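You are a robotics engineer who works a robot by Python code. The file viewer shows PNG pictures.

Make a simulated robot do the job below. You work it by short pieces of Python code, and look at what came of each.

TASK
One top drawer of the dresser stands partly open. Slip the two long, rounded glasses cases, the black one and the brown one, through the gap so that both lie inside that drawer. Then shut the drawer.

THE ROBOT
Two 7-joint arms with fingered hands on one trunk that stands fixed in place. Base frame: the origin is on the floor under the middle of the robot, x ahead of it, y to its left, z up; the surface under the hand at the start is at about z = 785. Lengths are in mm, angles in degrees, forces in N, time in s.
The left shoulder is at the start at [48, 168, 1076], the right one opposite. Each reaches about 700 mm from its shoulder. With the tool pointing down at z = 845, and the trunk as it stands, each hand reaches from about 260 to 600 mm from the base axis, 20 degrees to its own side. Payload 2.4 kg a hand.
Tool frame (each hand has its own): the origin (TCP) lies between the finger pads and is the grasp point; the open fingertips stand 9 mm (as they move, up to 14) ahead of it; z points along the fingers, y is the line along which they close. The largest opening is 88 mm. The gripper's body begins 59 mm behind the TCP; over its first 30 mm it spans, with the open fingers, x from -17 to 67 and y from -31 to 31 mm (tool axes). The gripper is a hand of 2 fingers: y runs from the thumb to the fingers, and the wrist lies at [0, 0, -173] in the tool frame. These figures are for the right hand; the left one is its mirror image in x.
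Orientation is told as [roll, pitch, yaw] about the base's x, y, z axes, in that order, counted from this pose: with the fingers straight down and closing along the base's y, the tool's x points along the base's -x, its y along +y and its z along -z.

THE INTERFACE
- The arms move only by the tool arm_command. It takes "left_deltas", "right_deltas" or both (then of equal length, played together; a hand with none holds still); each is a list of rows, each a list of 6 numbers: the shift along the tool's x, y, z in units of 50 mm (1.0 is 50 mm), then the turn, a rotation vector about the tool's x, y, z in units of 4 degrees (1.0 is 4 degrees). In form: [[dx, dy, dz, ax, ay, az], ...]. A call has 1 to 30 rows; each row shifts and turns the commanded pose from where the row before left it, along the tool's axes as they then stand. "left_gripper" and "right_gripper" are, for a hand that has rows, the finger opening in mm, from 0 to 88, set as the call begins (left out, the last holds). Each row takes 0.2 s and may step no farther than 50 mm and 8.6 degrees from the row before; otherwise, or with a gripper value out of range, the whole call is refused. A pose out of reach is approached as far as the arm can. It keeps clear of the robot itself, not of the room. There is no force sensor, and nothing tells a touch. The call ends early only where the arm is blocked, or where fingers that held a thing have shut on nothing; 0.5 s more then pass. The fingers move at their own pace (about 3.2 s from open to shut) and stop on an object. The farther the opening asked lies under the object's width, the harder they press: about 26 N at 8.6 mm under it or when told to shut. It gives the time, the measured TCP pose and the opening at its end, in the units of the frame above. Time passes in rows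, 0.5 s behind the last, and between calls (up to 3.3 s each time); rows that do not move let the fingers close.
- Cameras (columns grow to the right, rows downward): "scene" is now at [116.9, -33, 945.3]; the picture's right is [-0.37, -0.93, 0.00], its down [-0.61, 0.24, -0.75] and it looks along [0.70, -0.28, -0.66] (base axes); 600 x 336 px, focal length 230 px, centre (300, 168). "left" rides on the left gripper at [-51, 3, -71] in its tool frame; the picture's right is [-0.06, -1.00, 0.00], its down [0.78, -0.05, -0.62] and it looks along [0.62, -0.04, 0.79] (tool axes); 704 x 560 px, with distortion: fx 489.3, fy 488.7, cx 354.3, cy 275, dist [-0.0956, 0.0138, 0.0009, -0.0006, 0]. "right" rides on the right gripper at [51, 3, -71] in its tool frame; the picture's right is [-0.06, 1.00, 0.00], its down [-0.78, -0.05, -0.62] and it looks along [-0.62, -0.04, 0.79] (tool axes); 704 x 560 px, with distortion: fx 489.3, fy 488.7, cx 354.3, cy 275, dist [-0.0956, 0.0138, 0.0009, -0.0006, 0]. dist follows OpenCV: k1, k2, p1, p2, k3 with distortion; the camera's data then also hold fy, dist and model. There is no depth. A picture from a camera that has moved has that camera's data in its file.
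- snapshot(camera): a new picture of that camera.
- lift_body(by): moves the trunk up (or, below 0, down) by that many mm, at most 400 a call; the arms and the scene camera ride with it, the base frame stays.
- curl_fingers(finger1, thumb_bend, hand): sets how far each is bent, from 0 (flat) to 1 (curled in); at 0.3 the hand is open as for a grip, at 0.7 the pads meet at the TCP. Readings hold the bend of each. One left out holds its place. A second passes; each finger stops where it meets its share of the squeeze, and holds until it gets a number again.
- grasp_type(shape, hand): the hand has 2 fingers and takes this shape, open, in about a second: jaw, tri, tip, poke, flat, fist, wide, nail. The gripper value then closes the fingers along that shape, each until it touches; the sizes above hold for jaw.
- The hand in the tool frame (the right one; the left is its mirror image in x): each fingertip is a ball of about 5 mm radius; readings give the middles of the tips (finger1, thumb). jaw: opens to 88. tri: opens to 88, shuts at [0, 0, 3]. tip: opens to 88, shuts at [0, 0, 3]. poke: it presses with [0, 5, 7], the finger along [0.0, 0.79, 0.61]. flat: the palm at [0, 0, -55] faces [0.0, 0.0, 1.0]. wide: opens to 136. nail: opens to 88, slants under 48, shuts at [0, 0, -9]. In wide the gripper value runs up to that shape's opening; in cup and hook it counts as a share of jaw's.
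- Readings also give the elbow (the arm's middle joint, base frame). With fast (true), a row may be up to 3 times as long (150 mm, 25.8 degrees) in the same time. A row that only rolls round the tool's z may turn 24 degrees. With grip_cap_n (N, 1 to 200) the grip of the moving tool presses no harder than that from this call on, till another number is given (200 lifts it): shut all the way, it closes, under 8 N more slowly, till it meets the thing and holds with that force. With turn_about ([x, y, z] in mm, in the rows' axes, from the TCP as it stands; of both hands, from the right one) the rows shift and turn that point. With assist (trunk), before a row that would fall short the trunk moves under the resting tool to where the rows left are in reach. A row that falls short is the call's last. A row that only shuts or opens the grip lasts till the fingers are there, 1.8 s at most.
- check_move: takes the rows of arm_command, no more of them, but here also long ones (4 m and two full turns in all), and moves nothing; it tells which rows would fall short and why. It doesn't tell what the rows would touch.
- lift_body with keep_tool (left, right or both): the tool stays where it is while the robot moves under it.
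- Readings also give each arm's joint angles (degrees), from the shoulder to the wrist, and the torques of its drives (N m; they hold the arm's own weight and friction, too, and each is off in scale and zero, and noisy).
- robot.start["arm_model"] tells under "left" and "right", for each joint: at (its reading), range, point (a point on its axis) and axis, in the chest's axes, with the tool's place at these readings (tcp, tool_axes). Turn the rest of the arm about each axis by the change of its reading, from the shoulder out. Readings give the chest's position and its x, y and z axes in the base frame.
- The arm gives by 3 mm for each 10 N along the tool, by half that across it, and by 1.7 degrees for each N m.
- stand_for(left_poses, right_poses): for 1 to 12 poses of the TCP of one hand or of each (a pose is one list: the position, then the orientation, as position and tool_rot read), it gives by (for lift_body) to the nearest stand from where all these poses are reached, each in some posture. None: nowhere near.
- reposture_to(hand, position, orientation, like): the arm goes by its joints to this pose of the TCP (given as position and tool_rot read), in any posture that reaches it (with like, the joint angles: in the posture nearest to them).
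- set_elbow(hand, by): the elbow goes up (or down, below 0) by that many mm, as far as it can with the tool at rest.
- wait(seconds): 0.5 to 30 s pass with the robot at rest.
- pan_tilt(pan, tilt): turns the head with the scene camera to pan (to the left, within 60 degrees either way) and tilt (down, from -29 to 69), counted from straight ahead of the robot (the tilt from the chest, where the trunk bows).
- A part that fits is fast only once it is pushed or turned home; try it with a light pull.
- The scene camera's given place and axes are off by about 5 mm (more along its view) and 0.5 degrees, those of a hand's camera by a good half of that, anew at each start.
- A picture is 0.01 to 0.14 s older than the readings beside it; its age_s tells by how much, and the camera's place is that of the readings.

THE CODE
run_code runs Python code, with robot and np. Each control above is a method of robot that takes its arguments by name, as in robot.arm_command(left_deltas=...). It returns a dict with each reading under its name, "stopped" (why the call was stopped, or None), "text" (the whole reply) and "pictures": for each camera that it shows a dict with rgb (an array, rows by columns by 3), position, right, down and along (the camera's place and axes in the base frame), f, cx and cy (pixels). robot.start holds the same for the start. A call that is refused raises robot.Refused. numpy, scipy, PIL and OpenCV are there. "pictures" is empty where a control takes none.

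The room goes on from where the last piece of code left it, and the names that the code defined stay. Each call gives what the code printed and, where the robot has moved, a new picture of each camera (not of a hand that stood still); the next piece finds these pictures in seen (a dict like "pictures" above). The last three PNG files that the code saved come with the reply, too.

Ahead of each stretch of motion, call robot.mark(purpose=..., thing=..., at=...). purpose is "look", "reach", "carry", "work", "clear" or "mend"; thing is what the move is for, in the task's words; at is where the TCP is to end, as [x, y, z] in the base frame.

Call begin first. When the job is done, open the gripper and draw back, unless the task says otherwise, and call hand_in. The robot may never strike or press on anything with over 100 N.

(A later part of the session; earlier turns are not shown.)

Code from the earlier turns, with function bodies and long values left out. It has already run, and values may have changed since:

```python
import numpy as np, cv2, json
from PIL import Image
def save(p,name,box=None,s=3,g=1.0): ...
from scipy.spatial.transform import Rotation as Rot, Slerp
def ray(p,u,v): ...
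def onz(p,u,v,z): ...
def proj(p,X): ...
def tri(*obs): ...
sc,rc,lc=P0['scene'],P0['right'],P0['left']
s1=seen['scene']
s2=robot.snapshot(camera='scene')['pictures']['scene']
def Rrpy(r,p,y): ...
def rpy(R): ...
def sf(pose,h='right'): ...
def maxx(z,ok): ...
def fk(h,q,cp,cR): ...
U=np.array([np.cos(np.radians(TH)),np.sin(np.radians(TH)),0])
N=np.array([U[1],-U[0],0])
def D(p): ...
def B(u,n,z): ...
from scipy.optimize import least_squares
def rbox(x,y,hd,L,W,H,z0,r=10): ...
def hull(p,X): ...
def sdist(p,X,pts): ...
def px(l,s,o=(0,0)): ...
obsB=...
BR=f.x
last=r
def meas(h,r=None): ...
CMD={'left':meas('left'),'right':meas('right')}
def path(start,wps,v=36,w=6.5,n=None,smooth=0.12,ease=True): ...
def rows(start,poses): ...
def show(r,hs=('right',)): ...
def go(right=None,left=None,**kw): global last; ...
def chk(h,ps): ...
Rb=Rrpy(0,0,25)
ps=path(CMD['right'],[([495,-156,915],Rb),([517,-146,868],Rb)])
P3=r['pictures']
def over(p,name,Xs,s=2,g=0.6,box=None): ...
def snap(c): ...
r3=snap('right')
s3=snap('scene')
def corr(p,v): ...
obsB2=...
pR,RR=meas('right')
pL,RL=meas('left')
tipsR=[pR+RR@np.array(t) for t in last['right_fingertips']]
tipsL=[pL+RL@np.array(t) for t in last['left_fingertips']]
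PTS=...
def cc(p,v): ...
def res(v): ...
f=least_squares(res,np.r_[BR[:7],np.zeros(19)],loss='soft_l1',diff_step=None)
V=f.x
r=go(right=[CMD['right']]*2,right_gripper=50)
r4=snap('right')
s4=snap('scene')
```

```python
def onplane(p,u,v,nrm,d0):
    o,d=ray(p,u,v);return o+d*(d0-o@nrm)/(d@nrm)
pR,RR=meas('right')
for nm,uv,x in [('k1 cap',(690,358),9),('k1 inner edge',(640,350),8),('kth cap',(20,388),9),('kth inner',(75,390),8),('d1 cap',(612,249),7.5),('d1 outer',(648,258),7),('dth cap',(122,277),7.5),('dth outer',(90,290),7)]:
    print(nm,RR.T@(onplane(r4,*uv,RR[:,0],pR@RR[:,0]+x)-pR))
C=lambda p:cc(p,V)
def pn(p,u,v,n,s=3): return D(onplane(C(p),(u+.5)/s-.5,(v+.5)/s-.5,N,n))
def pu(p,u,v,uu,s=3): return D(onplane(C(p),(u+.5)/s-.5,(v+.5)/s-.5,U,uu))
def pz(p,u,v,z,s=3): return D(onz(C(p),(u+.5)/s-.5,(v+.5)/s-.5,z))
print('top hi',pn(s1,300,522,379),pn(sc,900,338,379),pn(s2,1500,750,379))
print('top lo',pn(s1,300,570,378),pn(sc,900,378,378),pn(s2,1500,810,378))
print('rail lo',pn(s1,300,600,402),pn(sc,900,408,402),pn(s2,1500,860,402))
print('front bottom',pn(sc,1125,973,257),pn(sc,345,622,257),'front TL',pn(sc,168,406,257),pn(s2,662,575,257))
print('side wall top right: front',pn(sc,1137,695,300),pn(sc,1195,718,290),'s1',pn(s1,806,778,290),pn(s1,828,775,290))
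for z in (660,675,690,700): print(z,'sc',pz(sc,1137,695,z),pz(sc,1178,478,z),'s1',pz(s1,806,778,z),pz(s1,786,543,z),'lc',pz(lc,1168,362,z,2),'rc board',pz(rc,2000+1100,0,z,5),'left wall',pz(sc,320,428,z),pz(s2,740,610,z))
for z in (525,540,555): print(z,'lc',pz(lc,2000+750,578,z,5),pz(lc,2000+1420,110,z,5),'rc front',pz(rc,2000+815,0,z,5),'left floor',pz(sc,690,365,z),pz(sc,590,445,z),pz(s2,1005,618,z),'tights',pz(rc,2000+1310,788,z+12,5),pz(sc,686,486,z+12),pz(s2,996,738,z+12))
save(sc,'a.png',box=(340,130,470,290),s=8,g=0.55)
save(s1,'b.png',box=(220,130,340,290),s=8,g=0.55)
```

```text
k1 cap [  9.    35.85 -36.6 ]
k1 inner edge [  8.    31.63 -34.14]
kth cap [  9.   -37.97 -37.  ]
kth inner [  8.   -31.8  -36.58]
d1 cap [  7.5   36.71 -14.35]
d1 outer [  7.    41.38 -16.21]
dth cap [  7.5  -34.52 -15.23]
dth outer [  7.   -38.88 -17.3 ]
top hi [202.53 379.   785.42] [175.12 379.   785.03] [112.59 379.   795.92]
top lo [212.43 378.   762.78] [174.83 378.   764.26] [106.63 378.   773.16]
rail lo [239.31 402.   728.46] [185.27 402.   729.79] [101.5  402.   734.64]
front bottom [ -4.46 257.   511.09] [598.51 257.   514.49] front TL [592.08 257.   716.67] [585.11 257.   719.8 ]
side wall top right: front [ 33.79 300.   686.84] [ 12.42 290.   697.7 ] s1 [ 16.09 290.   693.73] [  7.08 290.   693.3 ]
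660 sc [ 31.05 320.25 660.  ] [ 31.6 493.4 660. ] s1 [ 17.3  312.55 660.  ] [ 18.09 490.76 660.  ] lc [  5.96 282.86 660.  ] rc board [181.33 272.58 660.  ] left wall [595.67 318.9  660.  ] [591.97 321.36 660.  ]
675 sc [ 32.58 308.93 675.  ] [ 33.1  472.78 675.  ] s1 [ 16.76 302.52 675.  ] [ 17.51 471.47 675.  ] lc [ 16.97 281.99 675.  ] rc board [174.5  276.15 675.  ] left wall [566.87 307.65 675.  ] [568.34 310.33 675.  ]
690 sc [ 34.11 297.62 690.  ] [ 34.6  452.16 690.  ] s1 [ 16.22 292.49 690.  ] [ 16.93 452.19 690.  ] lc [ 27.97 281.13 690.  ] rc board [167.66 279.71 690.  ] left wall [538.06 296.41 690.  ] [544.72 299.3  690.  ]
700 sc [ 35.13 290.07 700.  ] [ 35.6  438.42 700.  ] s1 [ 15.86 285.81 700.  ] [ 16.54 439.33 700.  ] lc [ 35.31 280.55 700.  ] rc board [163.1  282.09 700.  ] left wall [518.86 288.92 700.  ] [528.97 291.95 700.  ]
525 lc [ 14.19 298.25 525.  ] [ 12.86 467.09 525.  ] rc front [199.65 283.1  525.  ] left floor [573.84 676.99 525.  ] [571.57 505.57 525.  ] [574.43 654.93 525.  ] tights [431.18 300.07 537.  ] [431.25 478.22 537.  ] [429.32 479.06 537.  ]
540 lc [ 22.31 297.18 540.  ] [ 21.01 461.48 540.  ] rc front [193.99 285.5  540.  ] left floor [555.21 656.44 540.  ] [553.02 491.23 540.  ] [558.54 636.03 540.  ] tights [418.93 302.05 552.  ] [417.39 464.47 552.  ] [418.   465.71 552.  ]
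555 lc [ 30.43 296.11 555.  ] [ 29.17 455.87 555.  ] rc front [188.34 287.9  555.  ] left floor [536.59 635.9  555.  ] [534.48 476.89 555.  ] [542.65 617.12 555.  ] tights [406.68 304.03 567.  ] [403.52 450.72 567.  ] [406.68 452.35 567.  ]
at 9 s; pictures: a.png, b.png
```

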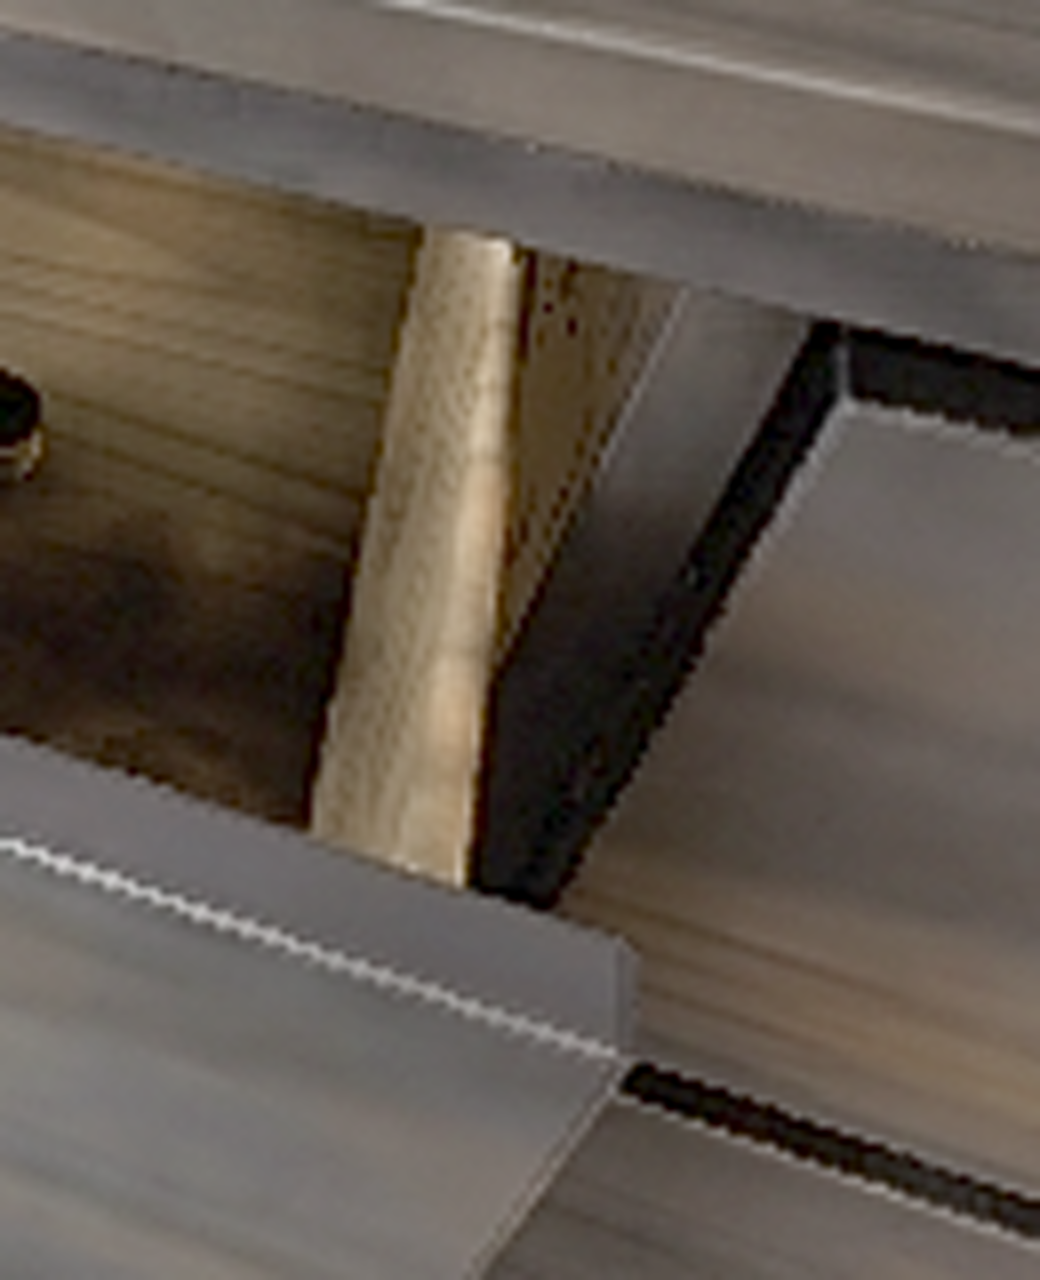

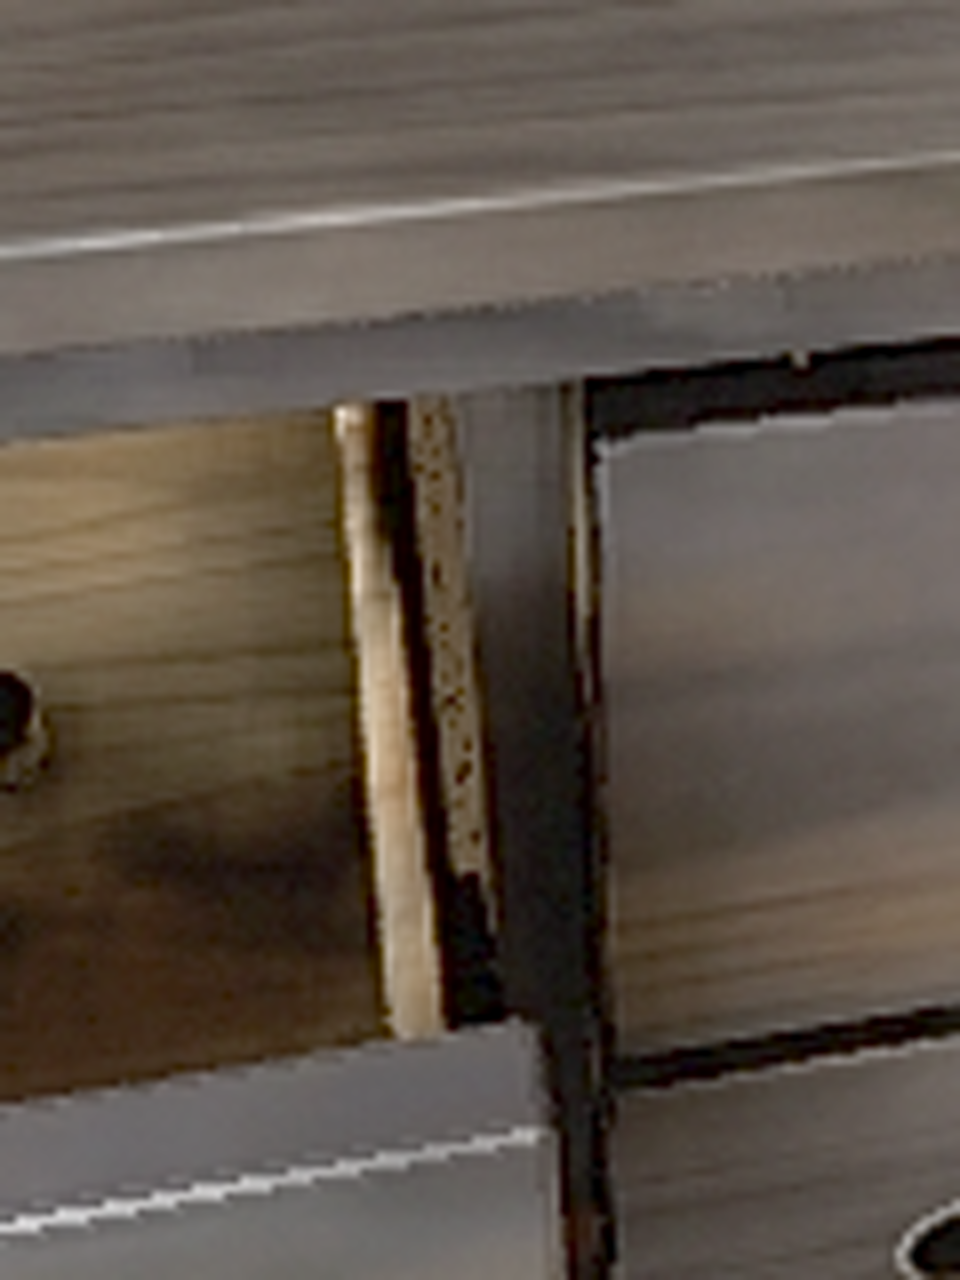

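```python
Rt=lambda t,p=0:Rrpy(-t,p,45)
robot.mark(purpose='carry',thing='brown glasses case',at=[float(x) for x in B(145,344,551).round()])
ps=path(CMD['right'],[([516,-147.5,838],Rb),(B(152,328,838),Rt(0)),(B(145,320,795),Rt(0))],v=32)
r=go(right=[CMD['right']]+ps,right_gripper=45)
r5=snap('right');s5=snap('scene')
save(s5,'a.png',s=3,g=0.6)
```

```text
clock 12.2 stopped None chest [31.8, 0.1, 1077.6]
right [325.9, -123.1, 796.4] D [143.4  317.49 796.4 ] [-0.1, 0.0, 45.1] w 51.6 err [-2.9   0.64  1.4 ]
  q [72.7, 49.0, -86.8, 122.7, -111.3, 86.0, 119.0] elbow D [-85.98 411.96 997.9 ] tq [6.76, 1.47, 2.66, 1.48, -0.03, -0.04, -0.06] tips [[-0.5, 32.1, 2.9], [0.2, -33.7, 2.8]]
at 12 s; pictures: scene, right, a.png
```

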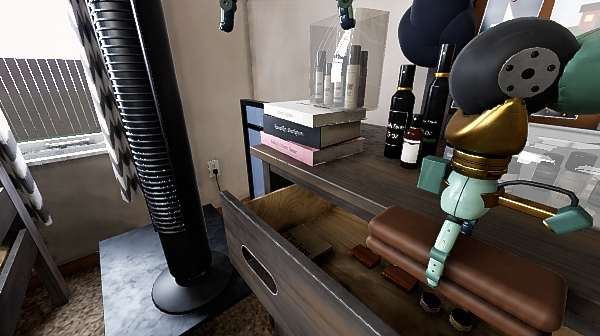

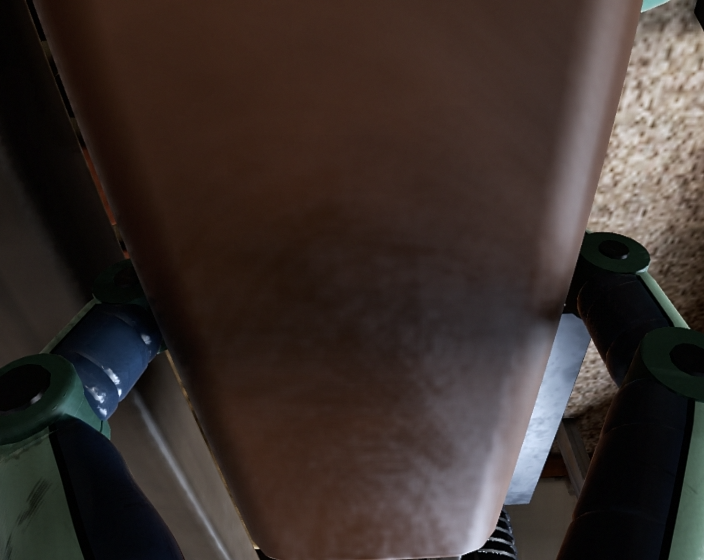

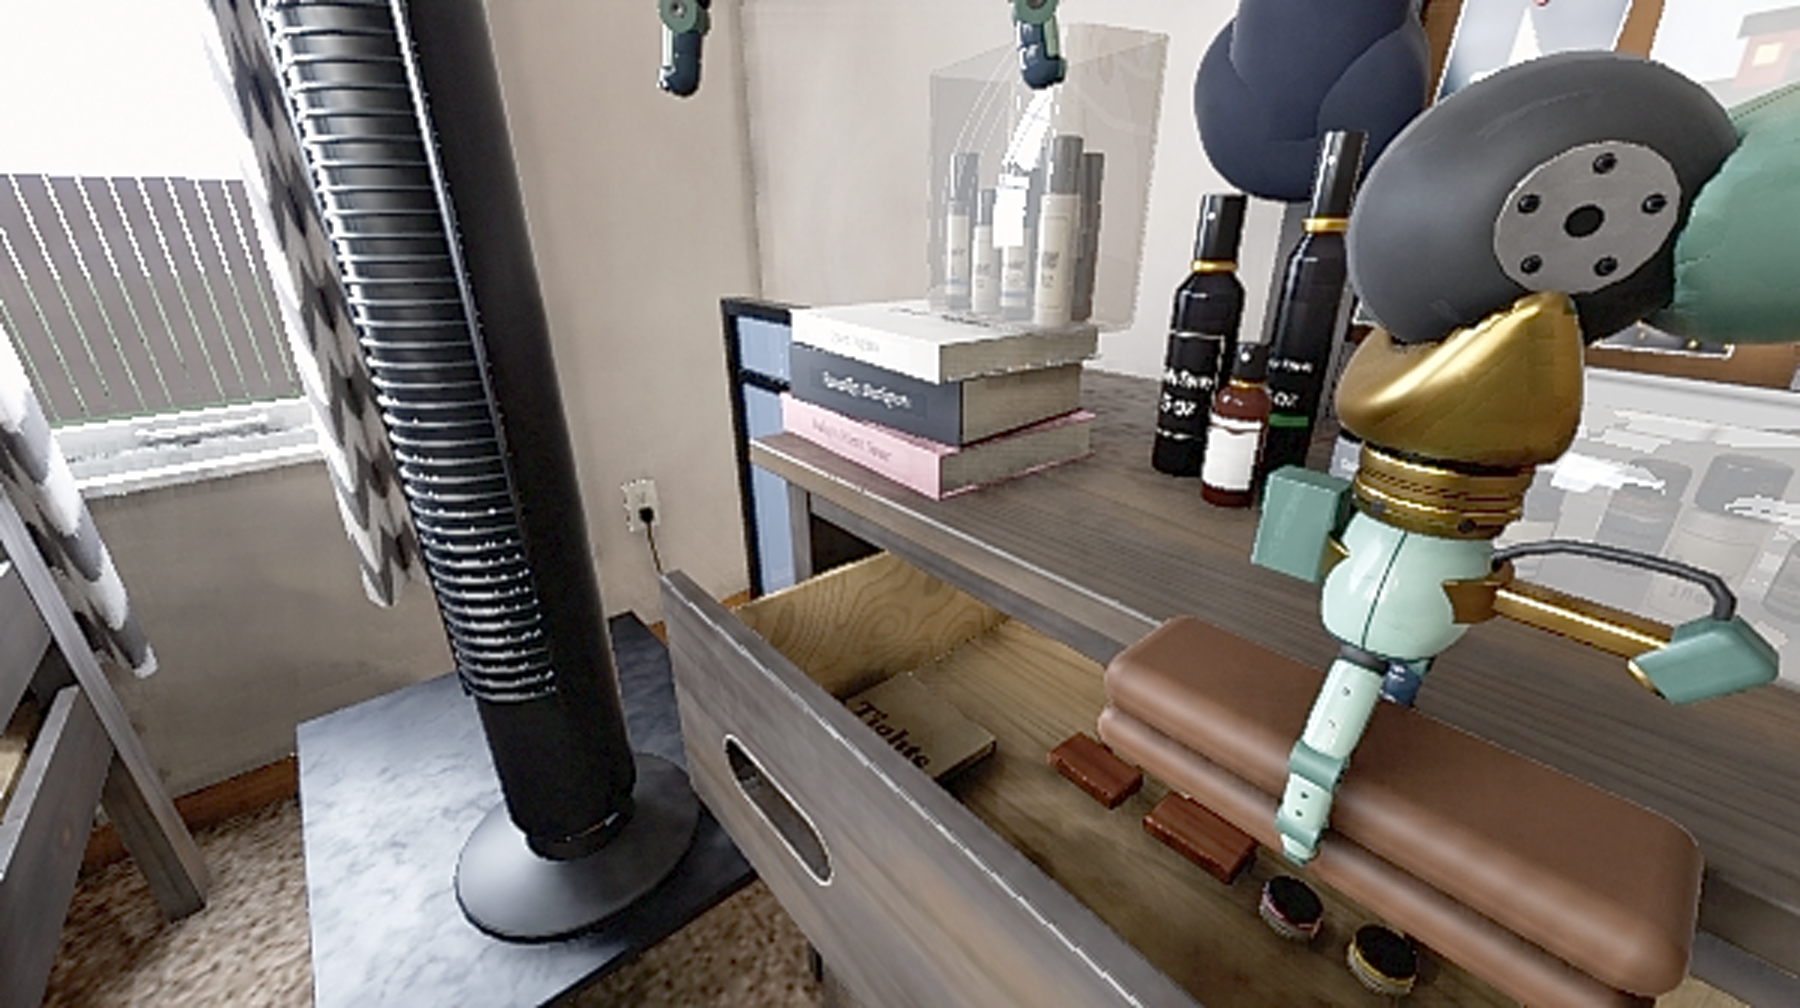

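```python
ps=path(CMD['right'],[(B(145,323,732),Rt(0)),(B(145,337,685),Rt(3)),(B(145,345,640),Rt(6)),(B(145,346,595),Rt(7))],v=26,smooth=0.06)
r=go(right=ps)
r6=snap('right');s6=snap('scene')
save(s6,'a.png',s=3,g=0.6);save(r6,'b.png',s=2,g=0.5)
```

```text
clock 15.3 stopped None chest [31.8, 0.3, 1077.1]
right [347.2, -142.6, 596.2] D [144.67 346.34 596.2 ] [-7.3, 0.2, 45.1] w 51.6 err [ 0.01 -0.47  1.2 ]
  q [53.4, 35.2, -96.9, 86.0, -135.6, 61.7, 112.8] elbow D [-58.83 368.83 910.9 ] tq [7.18, 0.8, 2.01, 1.45, -0.06, -0.04, -0.08] tips [[-0.5, 32.1, 2.9], [0.2, -33.7, 2.8]]
at 15 s; pictures: scene, right, a.png, b.png
```

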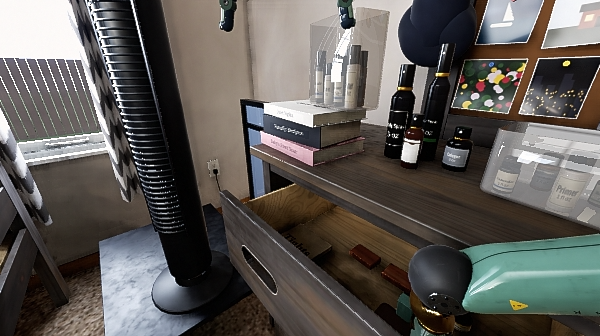

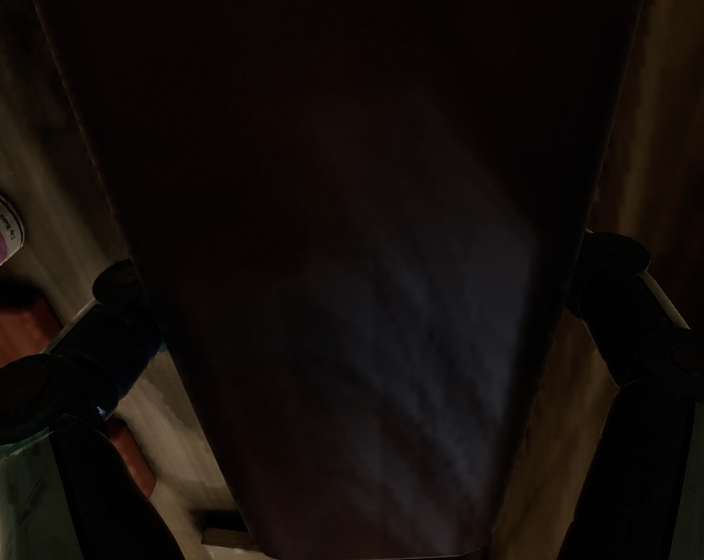

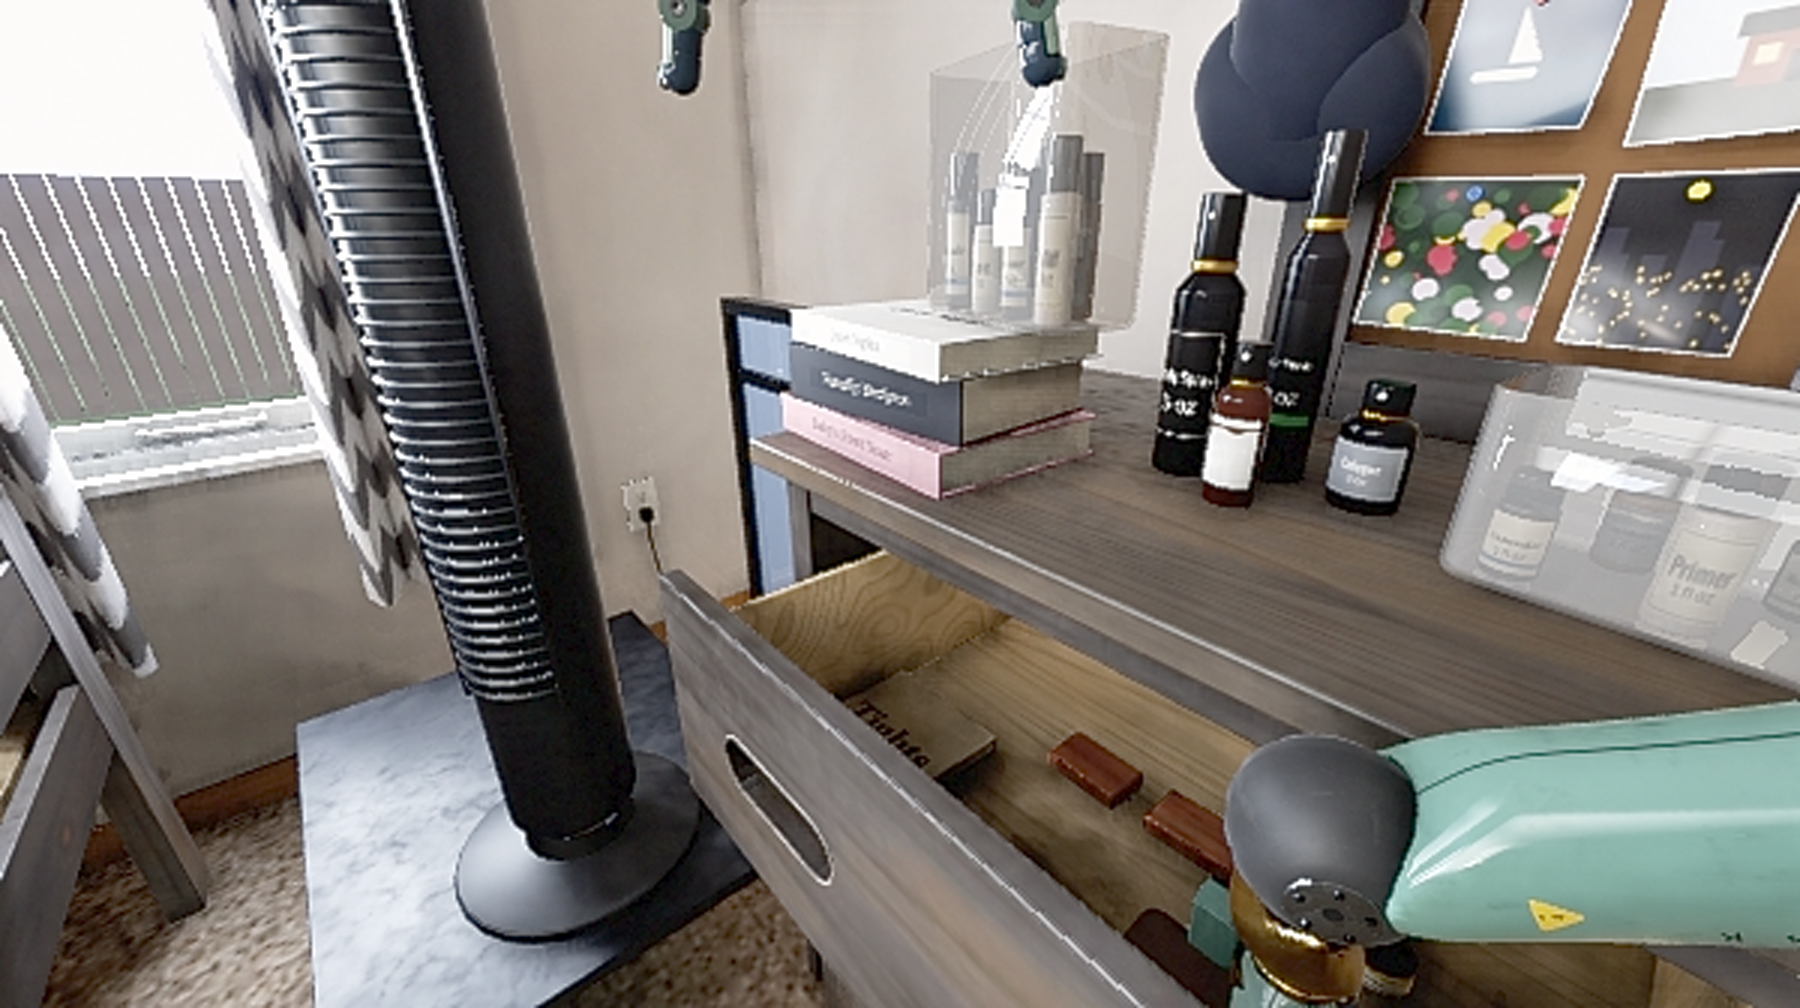

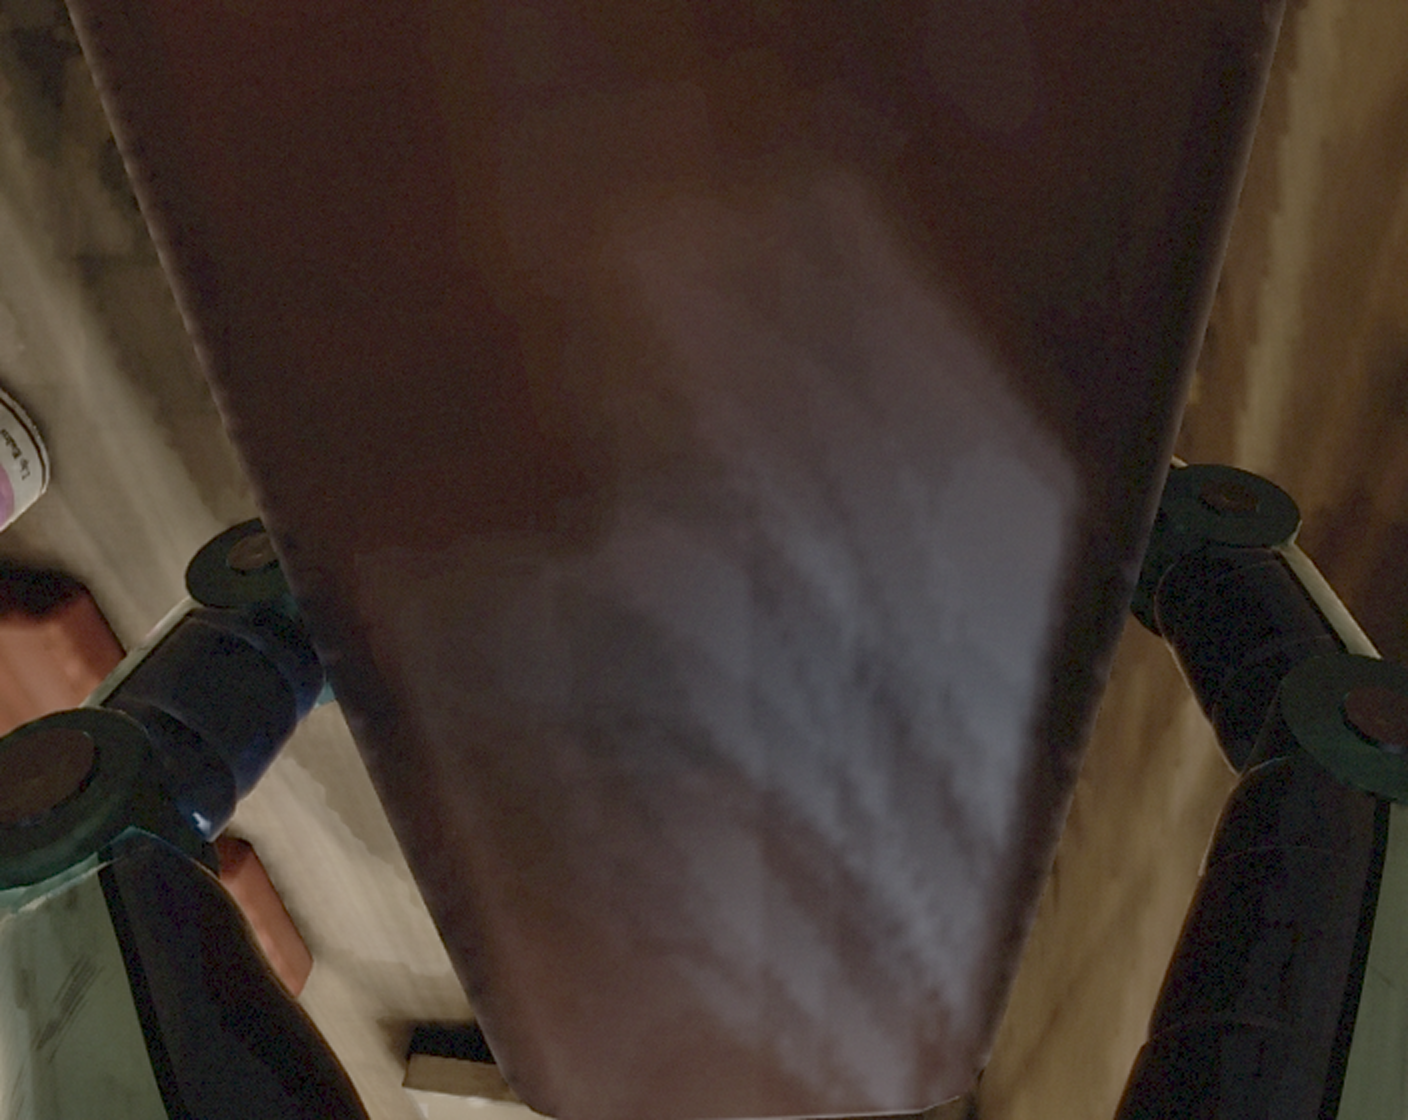

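```python
def T(*o):
    X,e=tri(*[(C(p),(a+.5)/s-.5,(b+.5)/s-.5) for p,a,b,s in o]);return D(X),e
t=T((r6,402,1087,2),(sc,686,486,3),(s1,187,768,3),(s2,996,738,3));print('tights top',t)
print('tights bottom',pu(r6,410,1053,t[0][0],2))
print('block1 FL top',T((r6,297,997,2),(sc,741,484,3),(s2,1048,754,3),(s1,279,727,3)))
print('block1 FL bot',T((r6,313,962,2),(sc,745,494,3),(s2,1049,766,3),(s1,286,740,3)))
print('block2 FR bot',T((r6,84,585,2),(sc,903,536,3),(s2,1229,883,3),(s1,530,702,3)))
```

```text
tights top (array([422.29, 470.65, 546.39]), [0.6, 1.0, 0.6, 0.1])
tights bottom [422.29 472.41 535.37]
block1 FL top (array([386.21, 500.5 , 537.39]), [0.1, 0.6, 1.8, 2.5])
block1 FL bot (array([383.72, 498.68, 526.78]), [0.5, 0.5, 1.6, 2.1])
block2 FR bot (array([225.95, 505.94, 523.27]), [1.7, 2.4, 1.2, 1.9])
at 15 s; pictures: none, as the robot has not moved
```

```python
robot.mark(purpose='carry',thing='brown glasses case',at=[float(x) for x in B(145,345,546).round()])
r=go(right=path(CMD['right'],[(B(145,344,545.5),Rt(7))],v=16))
r7=snap('right');s7=snap('scene')
save(s7,'a.png',s=3,g=0.6);save(r7,'b.png',s=2,g=0.5)
```

```text
clock 16.9 stopped None chest [31.8, 0.4, 1077.1]
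right [346.1, -140.7, 547.4] D [145.24 344.22 547.4 ] [-7.3, 0.2, 45.1] w 51.6 err [0.32 0.01 1.9 ]
  q [48.5, 28.6, -97.0, 71.5, -136.6, 54.0, 109.5] elbow D [-46.24 346.2  889.1 ] tq [6.37, 0.76, 1.57, 1.4, -0.15, 0.0, -0.04] tips [[-0.5, 32.1, 2.9], [0.2, -33.7, 2.8]]
at 17 s; pictures: scene, right, a.png, b.png
```

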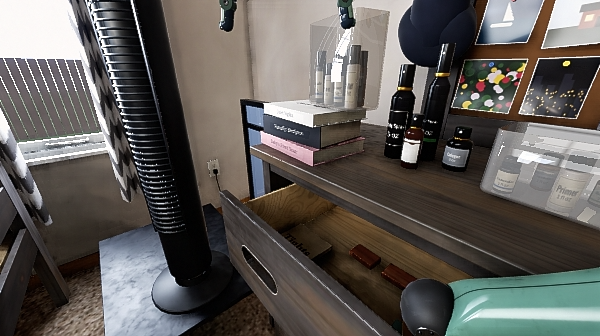

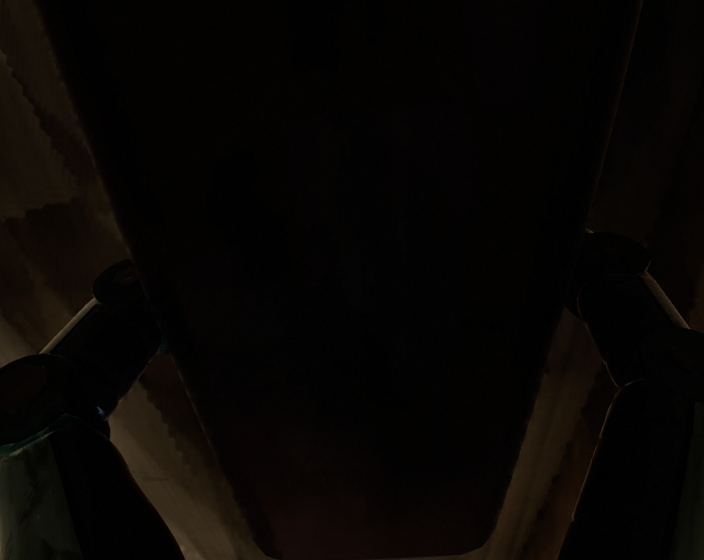

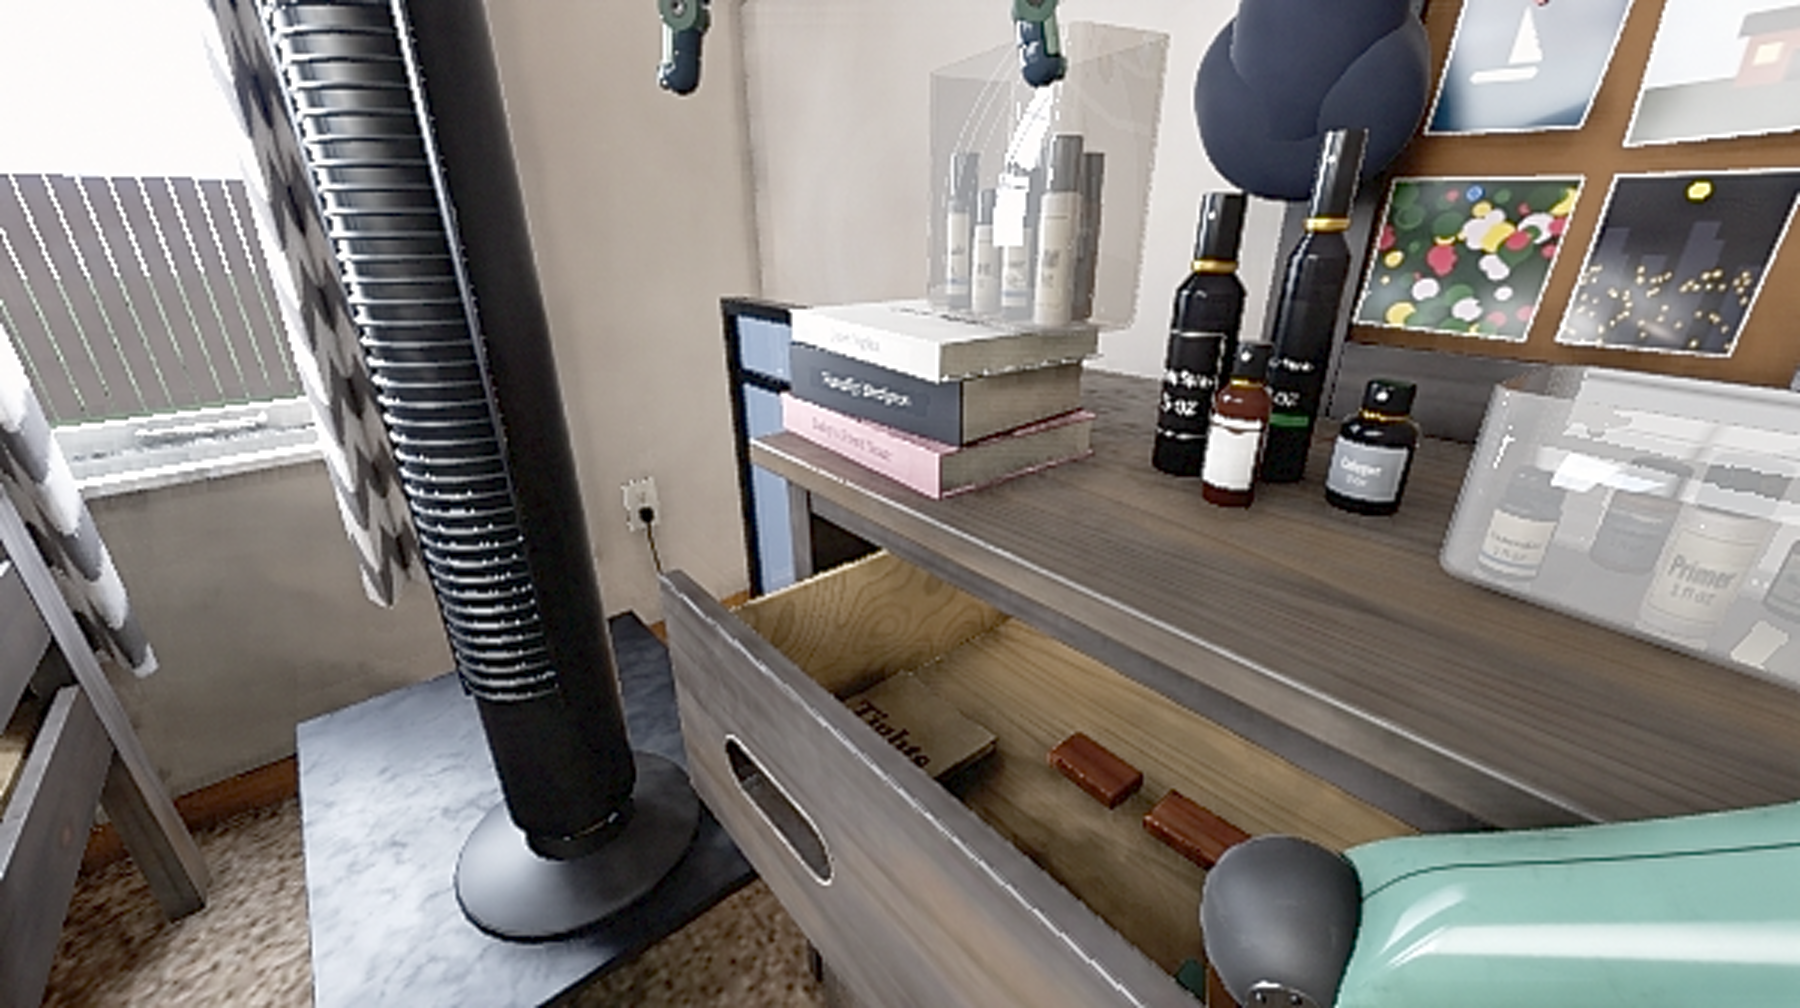

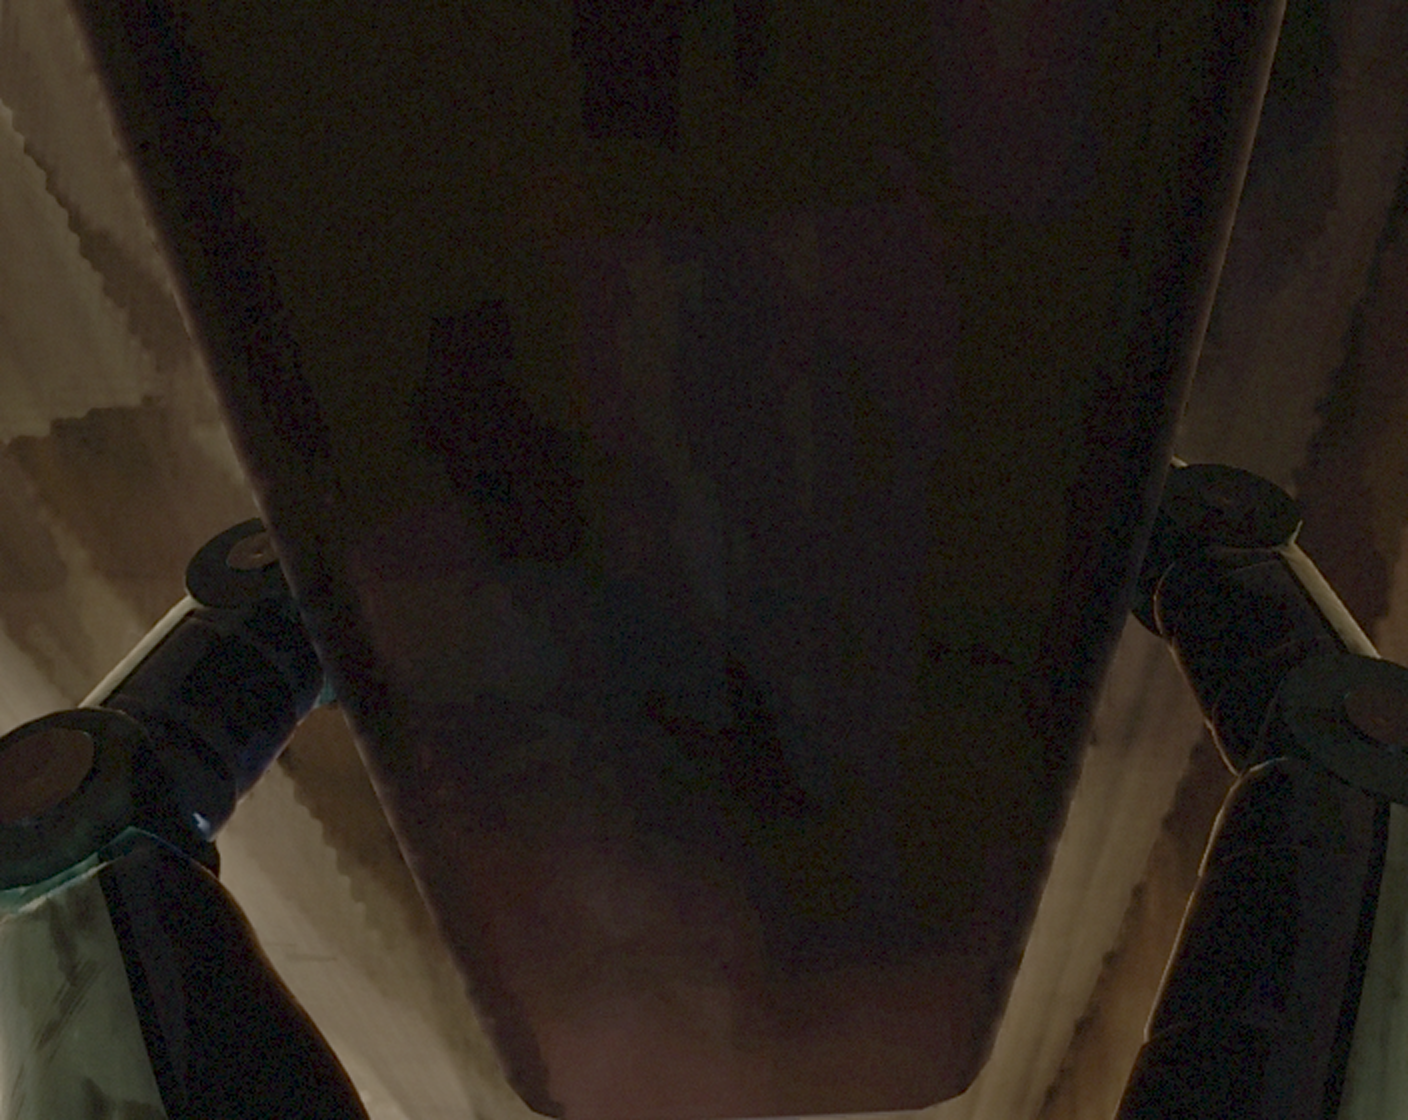

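```python
r=go(right=[(B(145,344,541.5),Rt(7))])
robot.mark(purpose='clear',thing='brown glasses case',at=[float(x) for x in B(145,321,800).round()])
r=go(right=[CMD['right']],right_gripper=68)
r8=snap('right');save(r8,'b.png',s=2,g=0.45)
wps=[(B(145,344,595),Rt(7)),(B(145,344,640),Rt(6)),(B(145,336,685),Rt(3)),(B(145,321,732),Rt(0)),(B(145,320,815),Rt(0)),(B(135,345,885),Rrpy(-2,0,43)),(B(105,415,938),Rrpy(-4,-1,40)),(B(60,500,952),Rrpy(-6,-2,36)),([445,-480,950],Rrpy(-10,-5,30))]
ps=path(CMD['right'],wps,v=34,smooth=0.04);print(len(ps))
print(np.array([np.r_[D(p),rpy(R)] for p,R in ps]).round(0))
c=chk('right',ps)
```

```text
clock 17.6 stopped None chest [31.6, 0.5, 1077.2]
right [345.0, -142.0, 544.4] D [143.54 344.36 544.4 ] [-7.3, 0.2, 45.1] w 51.6 err [-0.78 -1.29  2.9 ]
  q [48.1, 28.1, -97.0, 70.4, -136.6, 53.4, 109.1] elbow D [-40.16 340.26 884.6 ] tq [5.41, 1.05, 1.16, 1.23, 0.03, -0.02, -0.1] tips [[-0.5, 32.1, 2.9], [0.2, -33.7, 2.8]]
clock 18.8 stopped None chest [31.7, 0.5, 1077.1]
right [345.5, -140.2, 543.1] D [145.17 343.44 543.1 ] [-7.3, 0.2, 45.1] w 69.1 err [-0.28  0.51  1.6 ]
  q [48.1, 27.9, -97.0, 70.0, -136.6, 53.3, 109.1] elbow D [-39.81 339.91 886.1 ] tq [6.64, 1.05, 1.53, 1.43, -0.11, -0.02, -0.05] tips [[-0.7, 39.5, 5.1], [0.6, -39.6, 3.3]]
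24
[[145. 344. 552.  -7.   0.  45.]
 [145. 344. 574.  -7.   0.  45.]
 [145. 344. 607.  -7.   0.  45.]
 [145. 343. 639.  -6.   0.  45.]
 [145. 338. 671.  -4.   0.  45.]
 [145. 330. 703.  -2.   0.  45.]
 [145. 322. 734.  -0.   0.  45.]
 [145. 321. 767.   0.   0.  45.]
 [145. 320. 799.  -0.   0.  45.]
 [143. 326. 831.  -0.   0.  45.]
 [138. 337. 861.  -1.   0.  44.]
 [132. 351. 889.  -2.  -0.  43.]
 [122. 375. 908.  -3.  -0.  42.]
 [112. 400. 926.  -4.  -1.  41.]
 [ 99. 426. 940.  -4.  -1.  39.]
 [ 84. 454. 944.  -5.  -1.  38.]
 [ 69. 483. 949.  -6.  -2.  37.]
 [ 54. 511. 952.  -6.  -2.  36.]
 [ 38. 540. 951.  -7.  -3.  34.]
 [ 22. 568. 951.  -8.  -3.  33.]
 [  7. 597. 951.  -9.  -4.  32.]
 [ -9. 626. 950.  -9.  -4.  31.]
 [-20. 645. 950. -10.  -5.  30.]
 [-25. 654. 950. -10.  -5.  30.]]
every row is in reach
right fingertips at the last pose, as now bent (base frame): [[426.0, -446.0, 942.0], [464.0, -513.0, 957.0]]
at 19 s; pictures: scene, right, b.png
```

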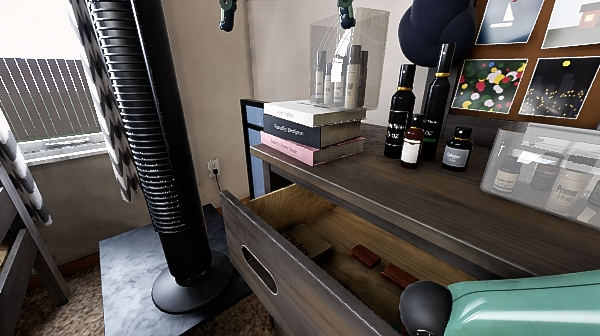

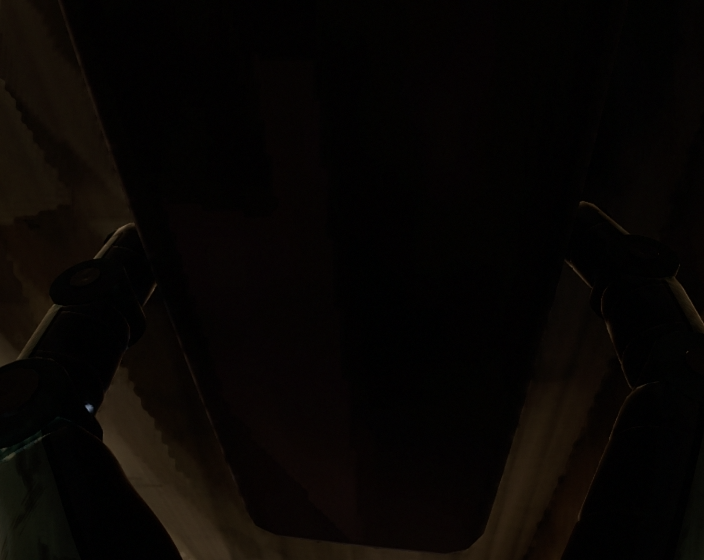

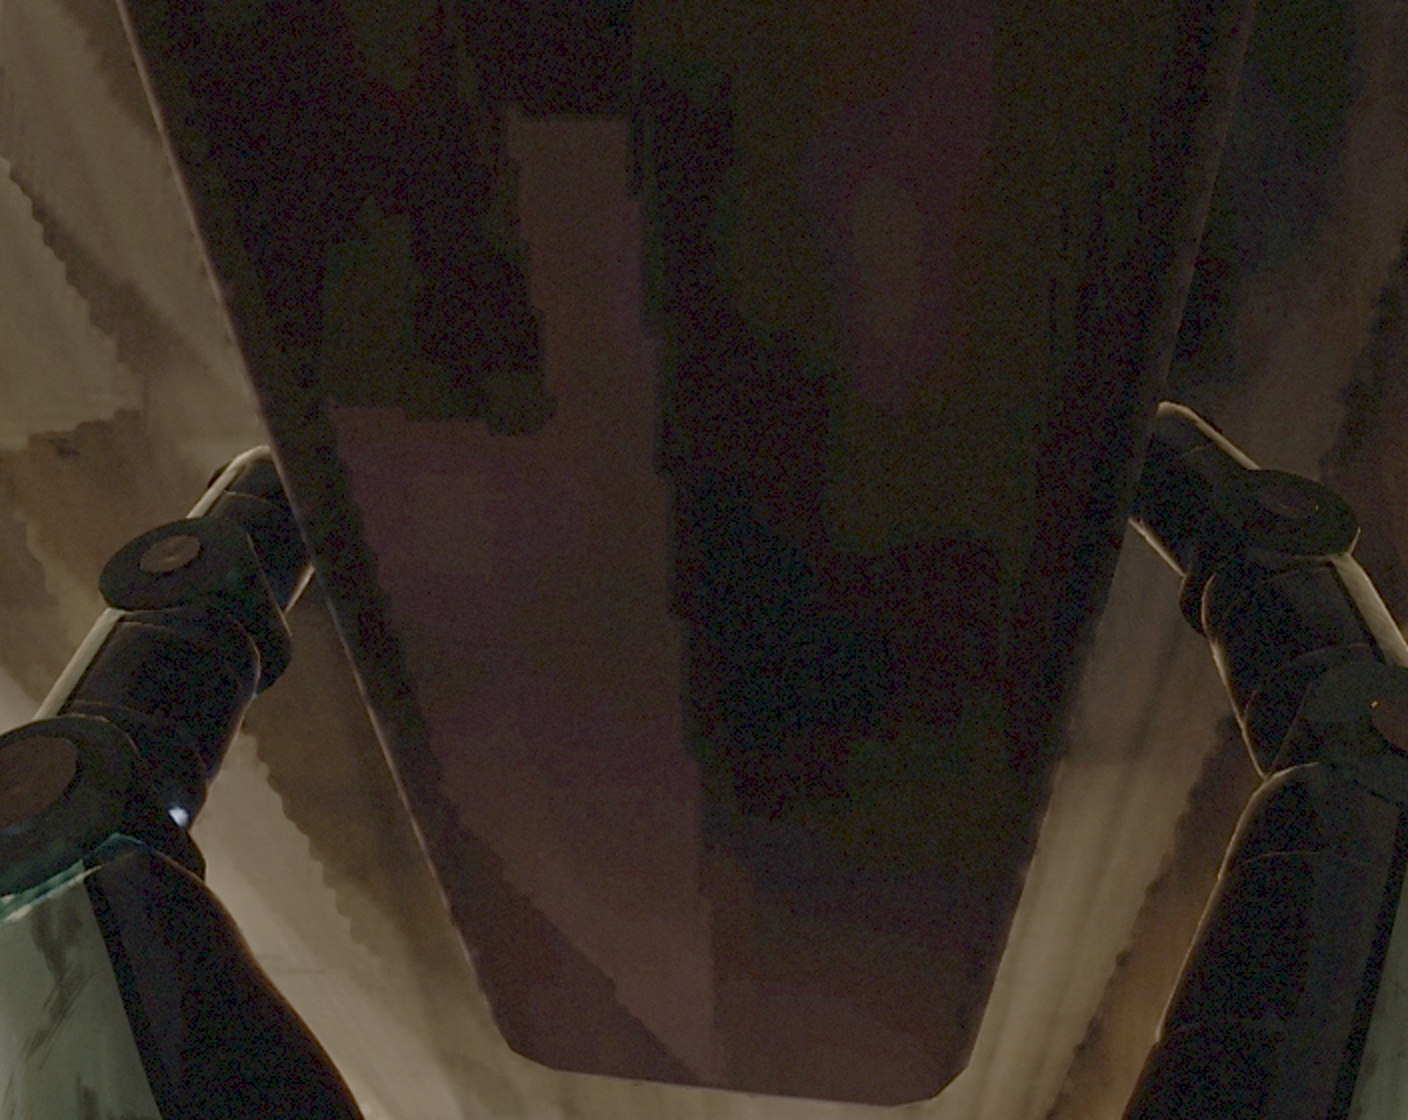

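```python
ps=path(CMD['right'],[(B(145,346.5,552),Rt(7)),(B(145,346.5,590),Rt(7))]+wps[1:4]+[(B(145,320,795),Rt(0))],v=32,smooth=0.04)
r=go(right=ps)
r9=snap('right');save(r9,'a.png',s=2,g=0.5)
assert not r['stopped']
robot.mark(purpose='reach',thing='black glasses case',at=[445,-480,950])
ps=path(CMD['right'],wps[5:],v=38,smooth=0.08)
r=go(right=ps,right_gripper=80)
r10=snap('right');save(r10,'b.png',s=2,g=0.6)
```

```text
clock 21.5 stopped None chest [31.7, 0.2, 1077.8]
right [329.0, -123.6, 795.9] D [145.24 320.04 795.9 ] [0.0, 0.2, 45.1] w 69.2 err [0.2  0.14 0.9 ]
  q [72.1, 48.8, -85.9, 122.0, -111.1, 86.5, 118.2] elbow D [-87.54 414.36 998.2 ] tq [6.27, 0.48, 2.33, 1.05, -0.09, -0.07, -0.07] tips [[-0.7, 39.5, 5.1], [0.6, -39.6, 3.3]]
clock 25.4 stopped None chest [30.4, -1.6, 1077.7]
right [443.5, -476.8, 952.3] D [-23.55 650.75 952.3 ] [-9.9, -4.9, 30.3] w 79.1 err [-1.5  3.2  2.3]
  q [93.5, 69.0, -74.0, 65.1, -102.1, 91.7, 54.8] elbow D [-169.63  410.05 1076.6 ] tq [6.08, 0.54, 2.52, 0.97, -0.05, -0.06, -0.02] tips [[0.1, 44.3, 4.3], [-0.2, -46.4, 2.8]]
at 25 s; pictures: scene, right, a.png, b.png
```

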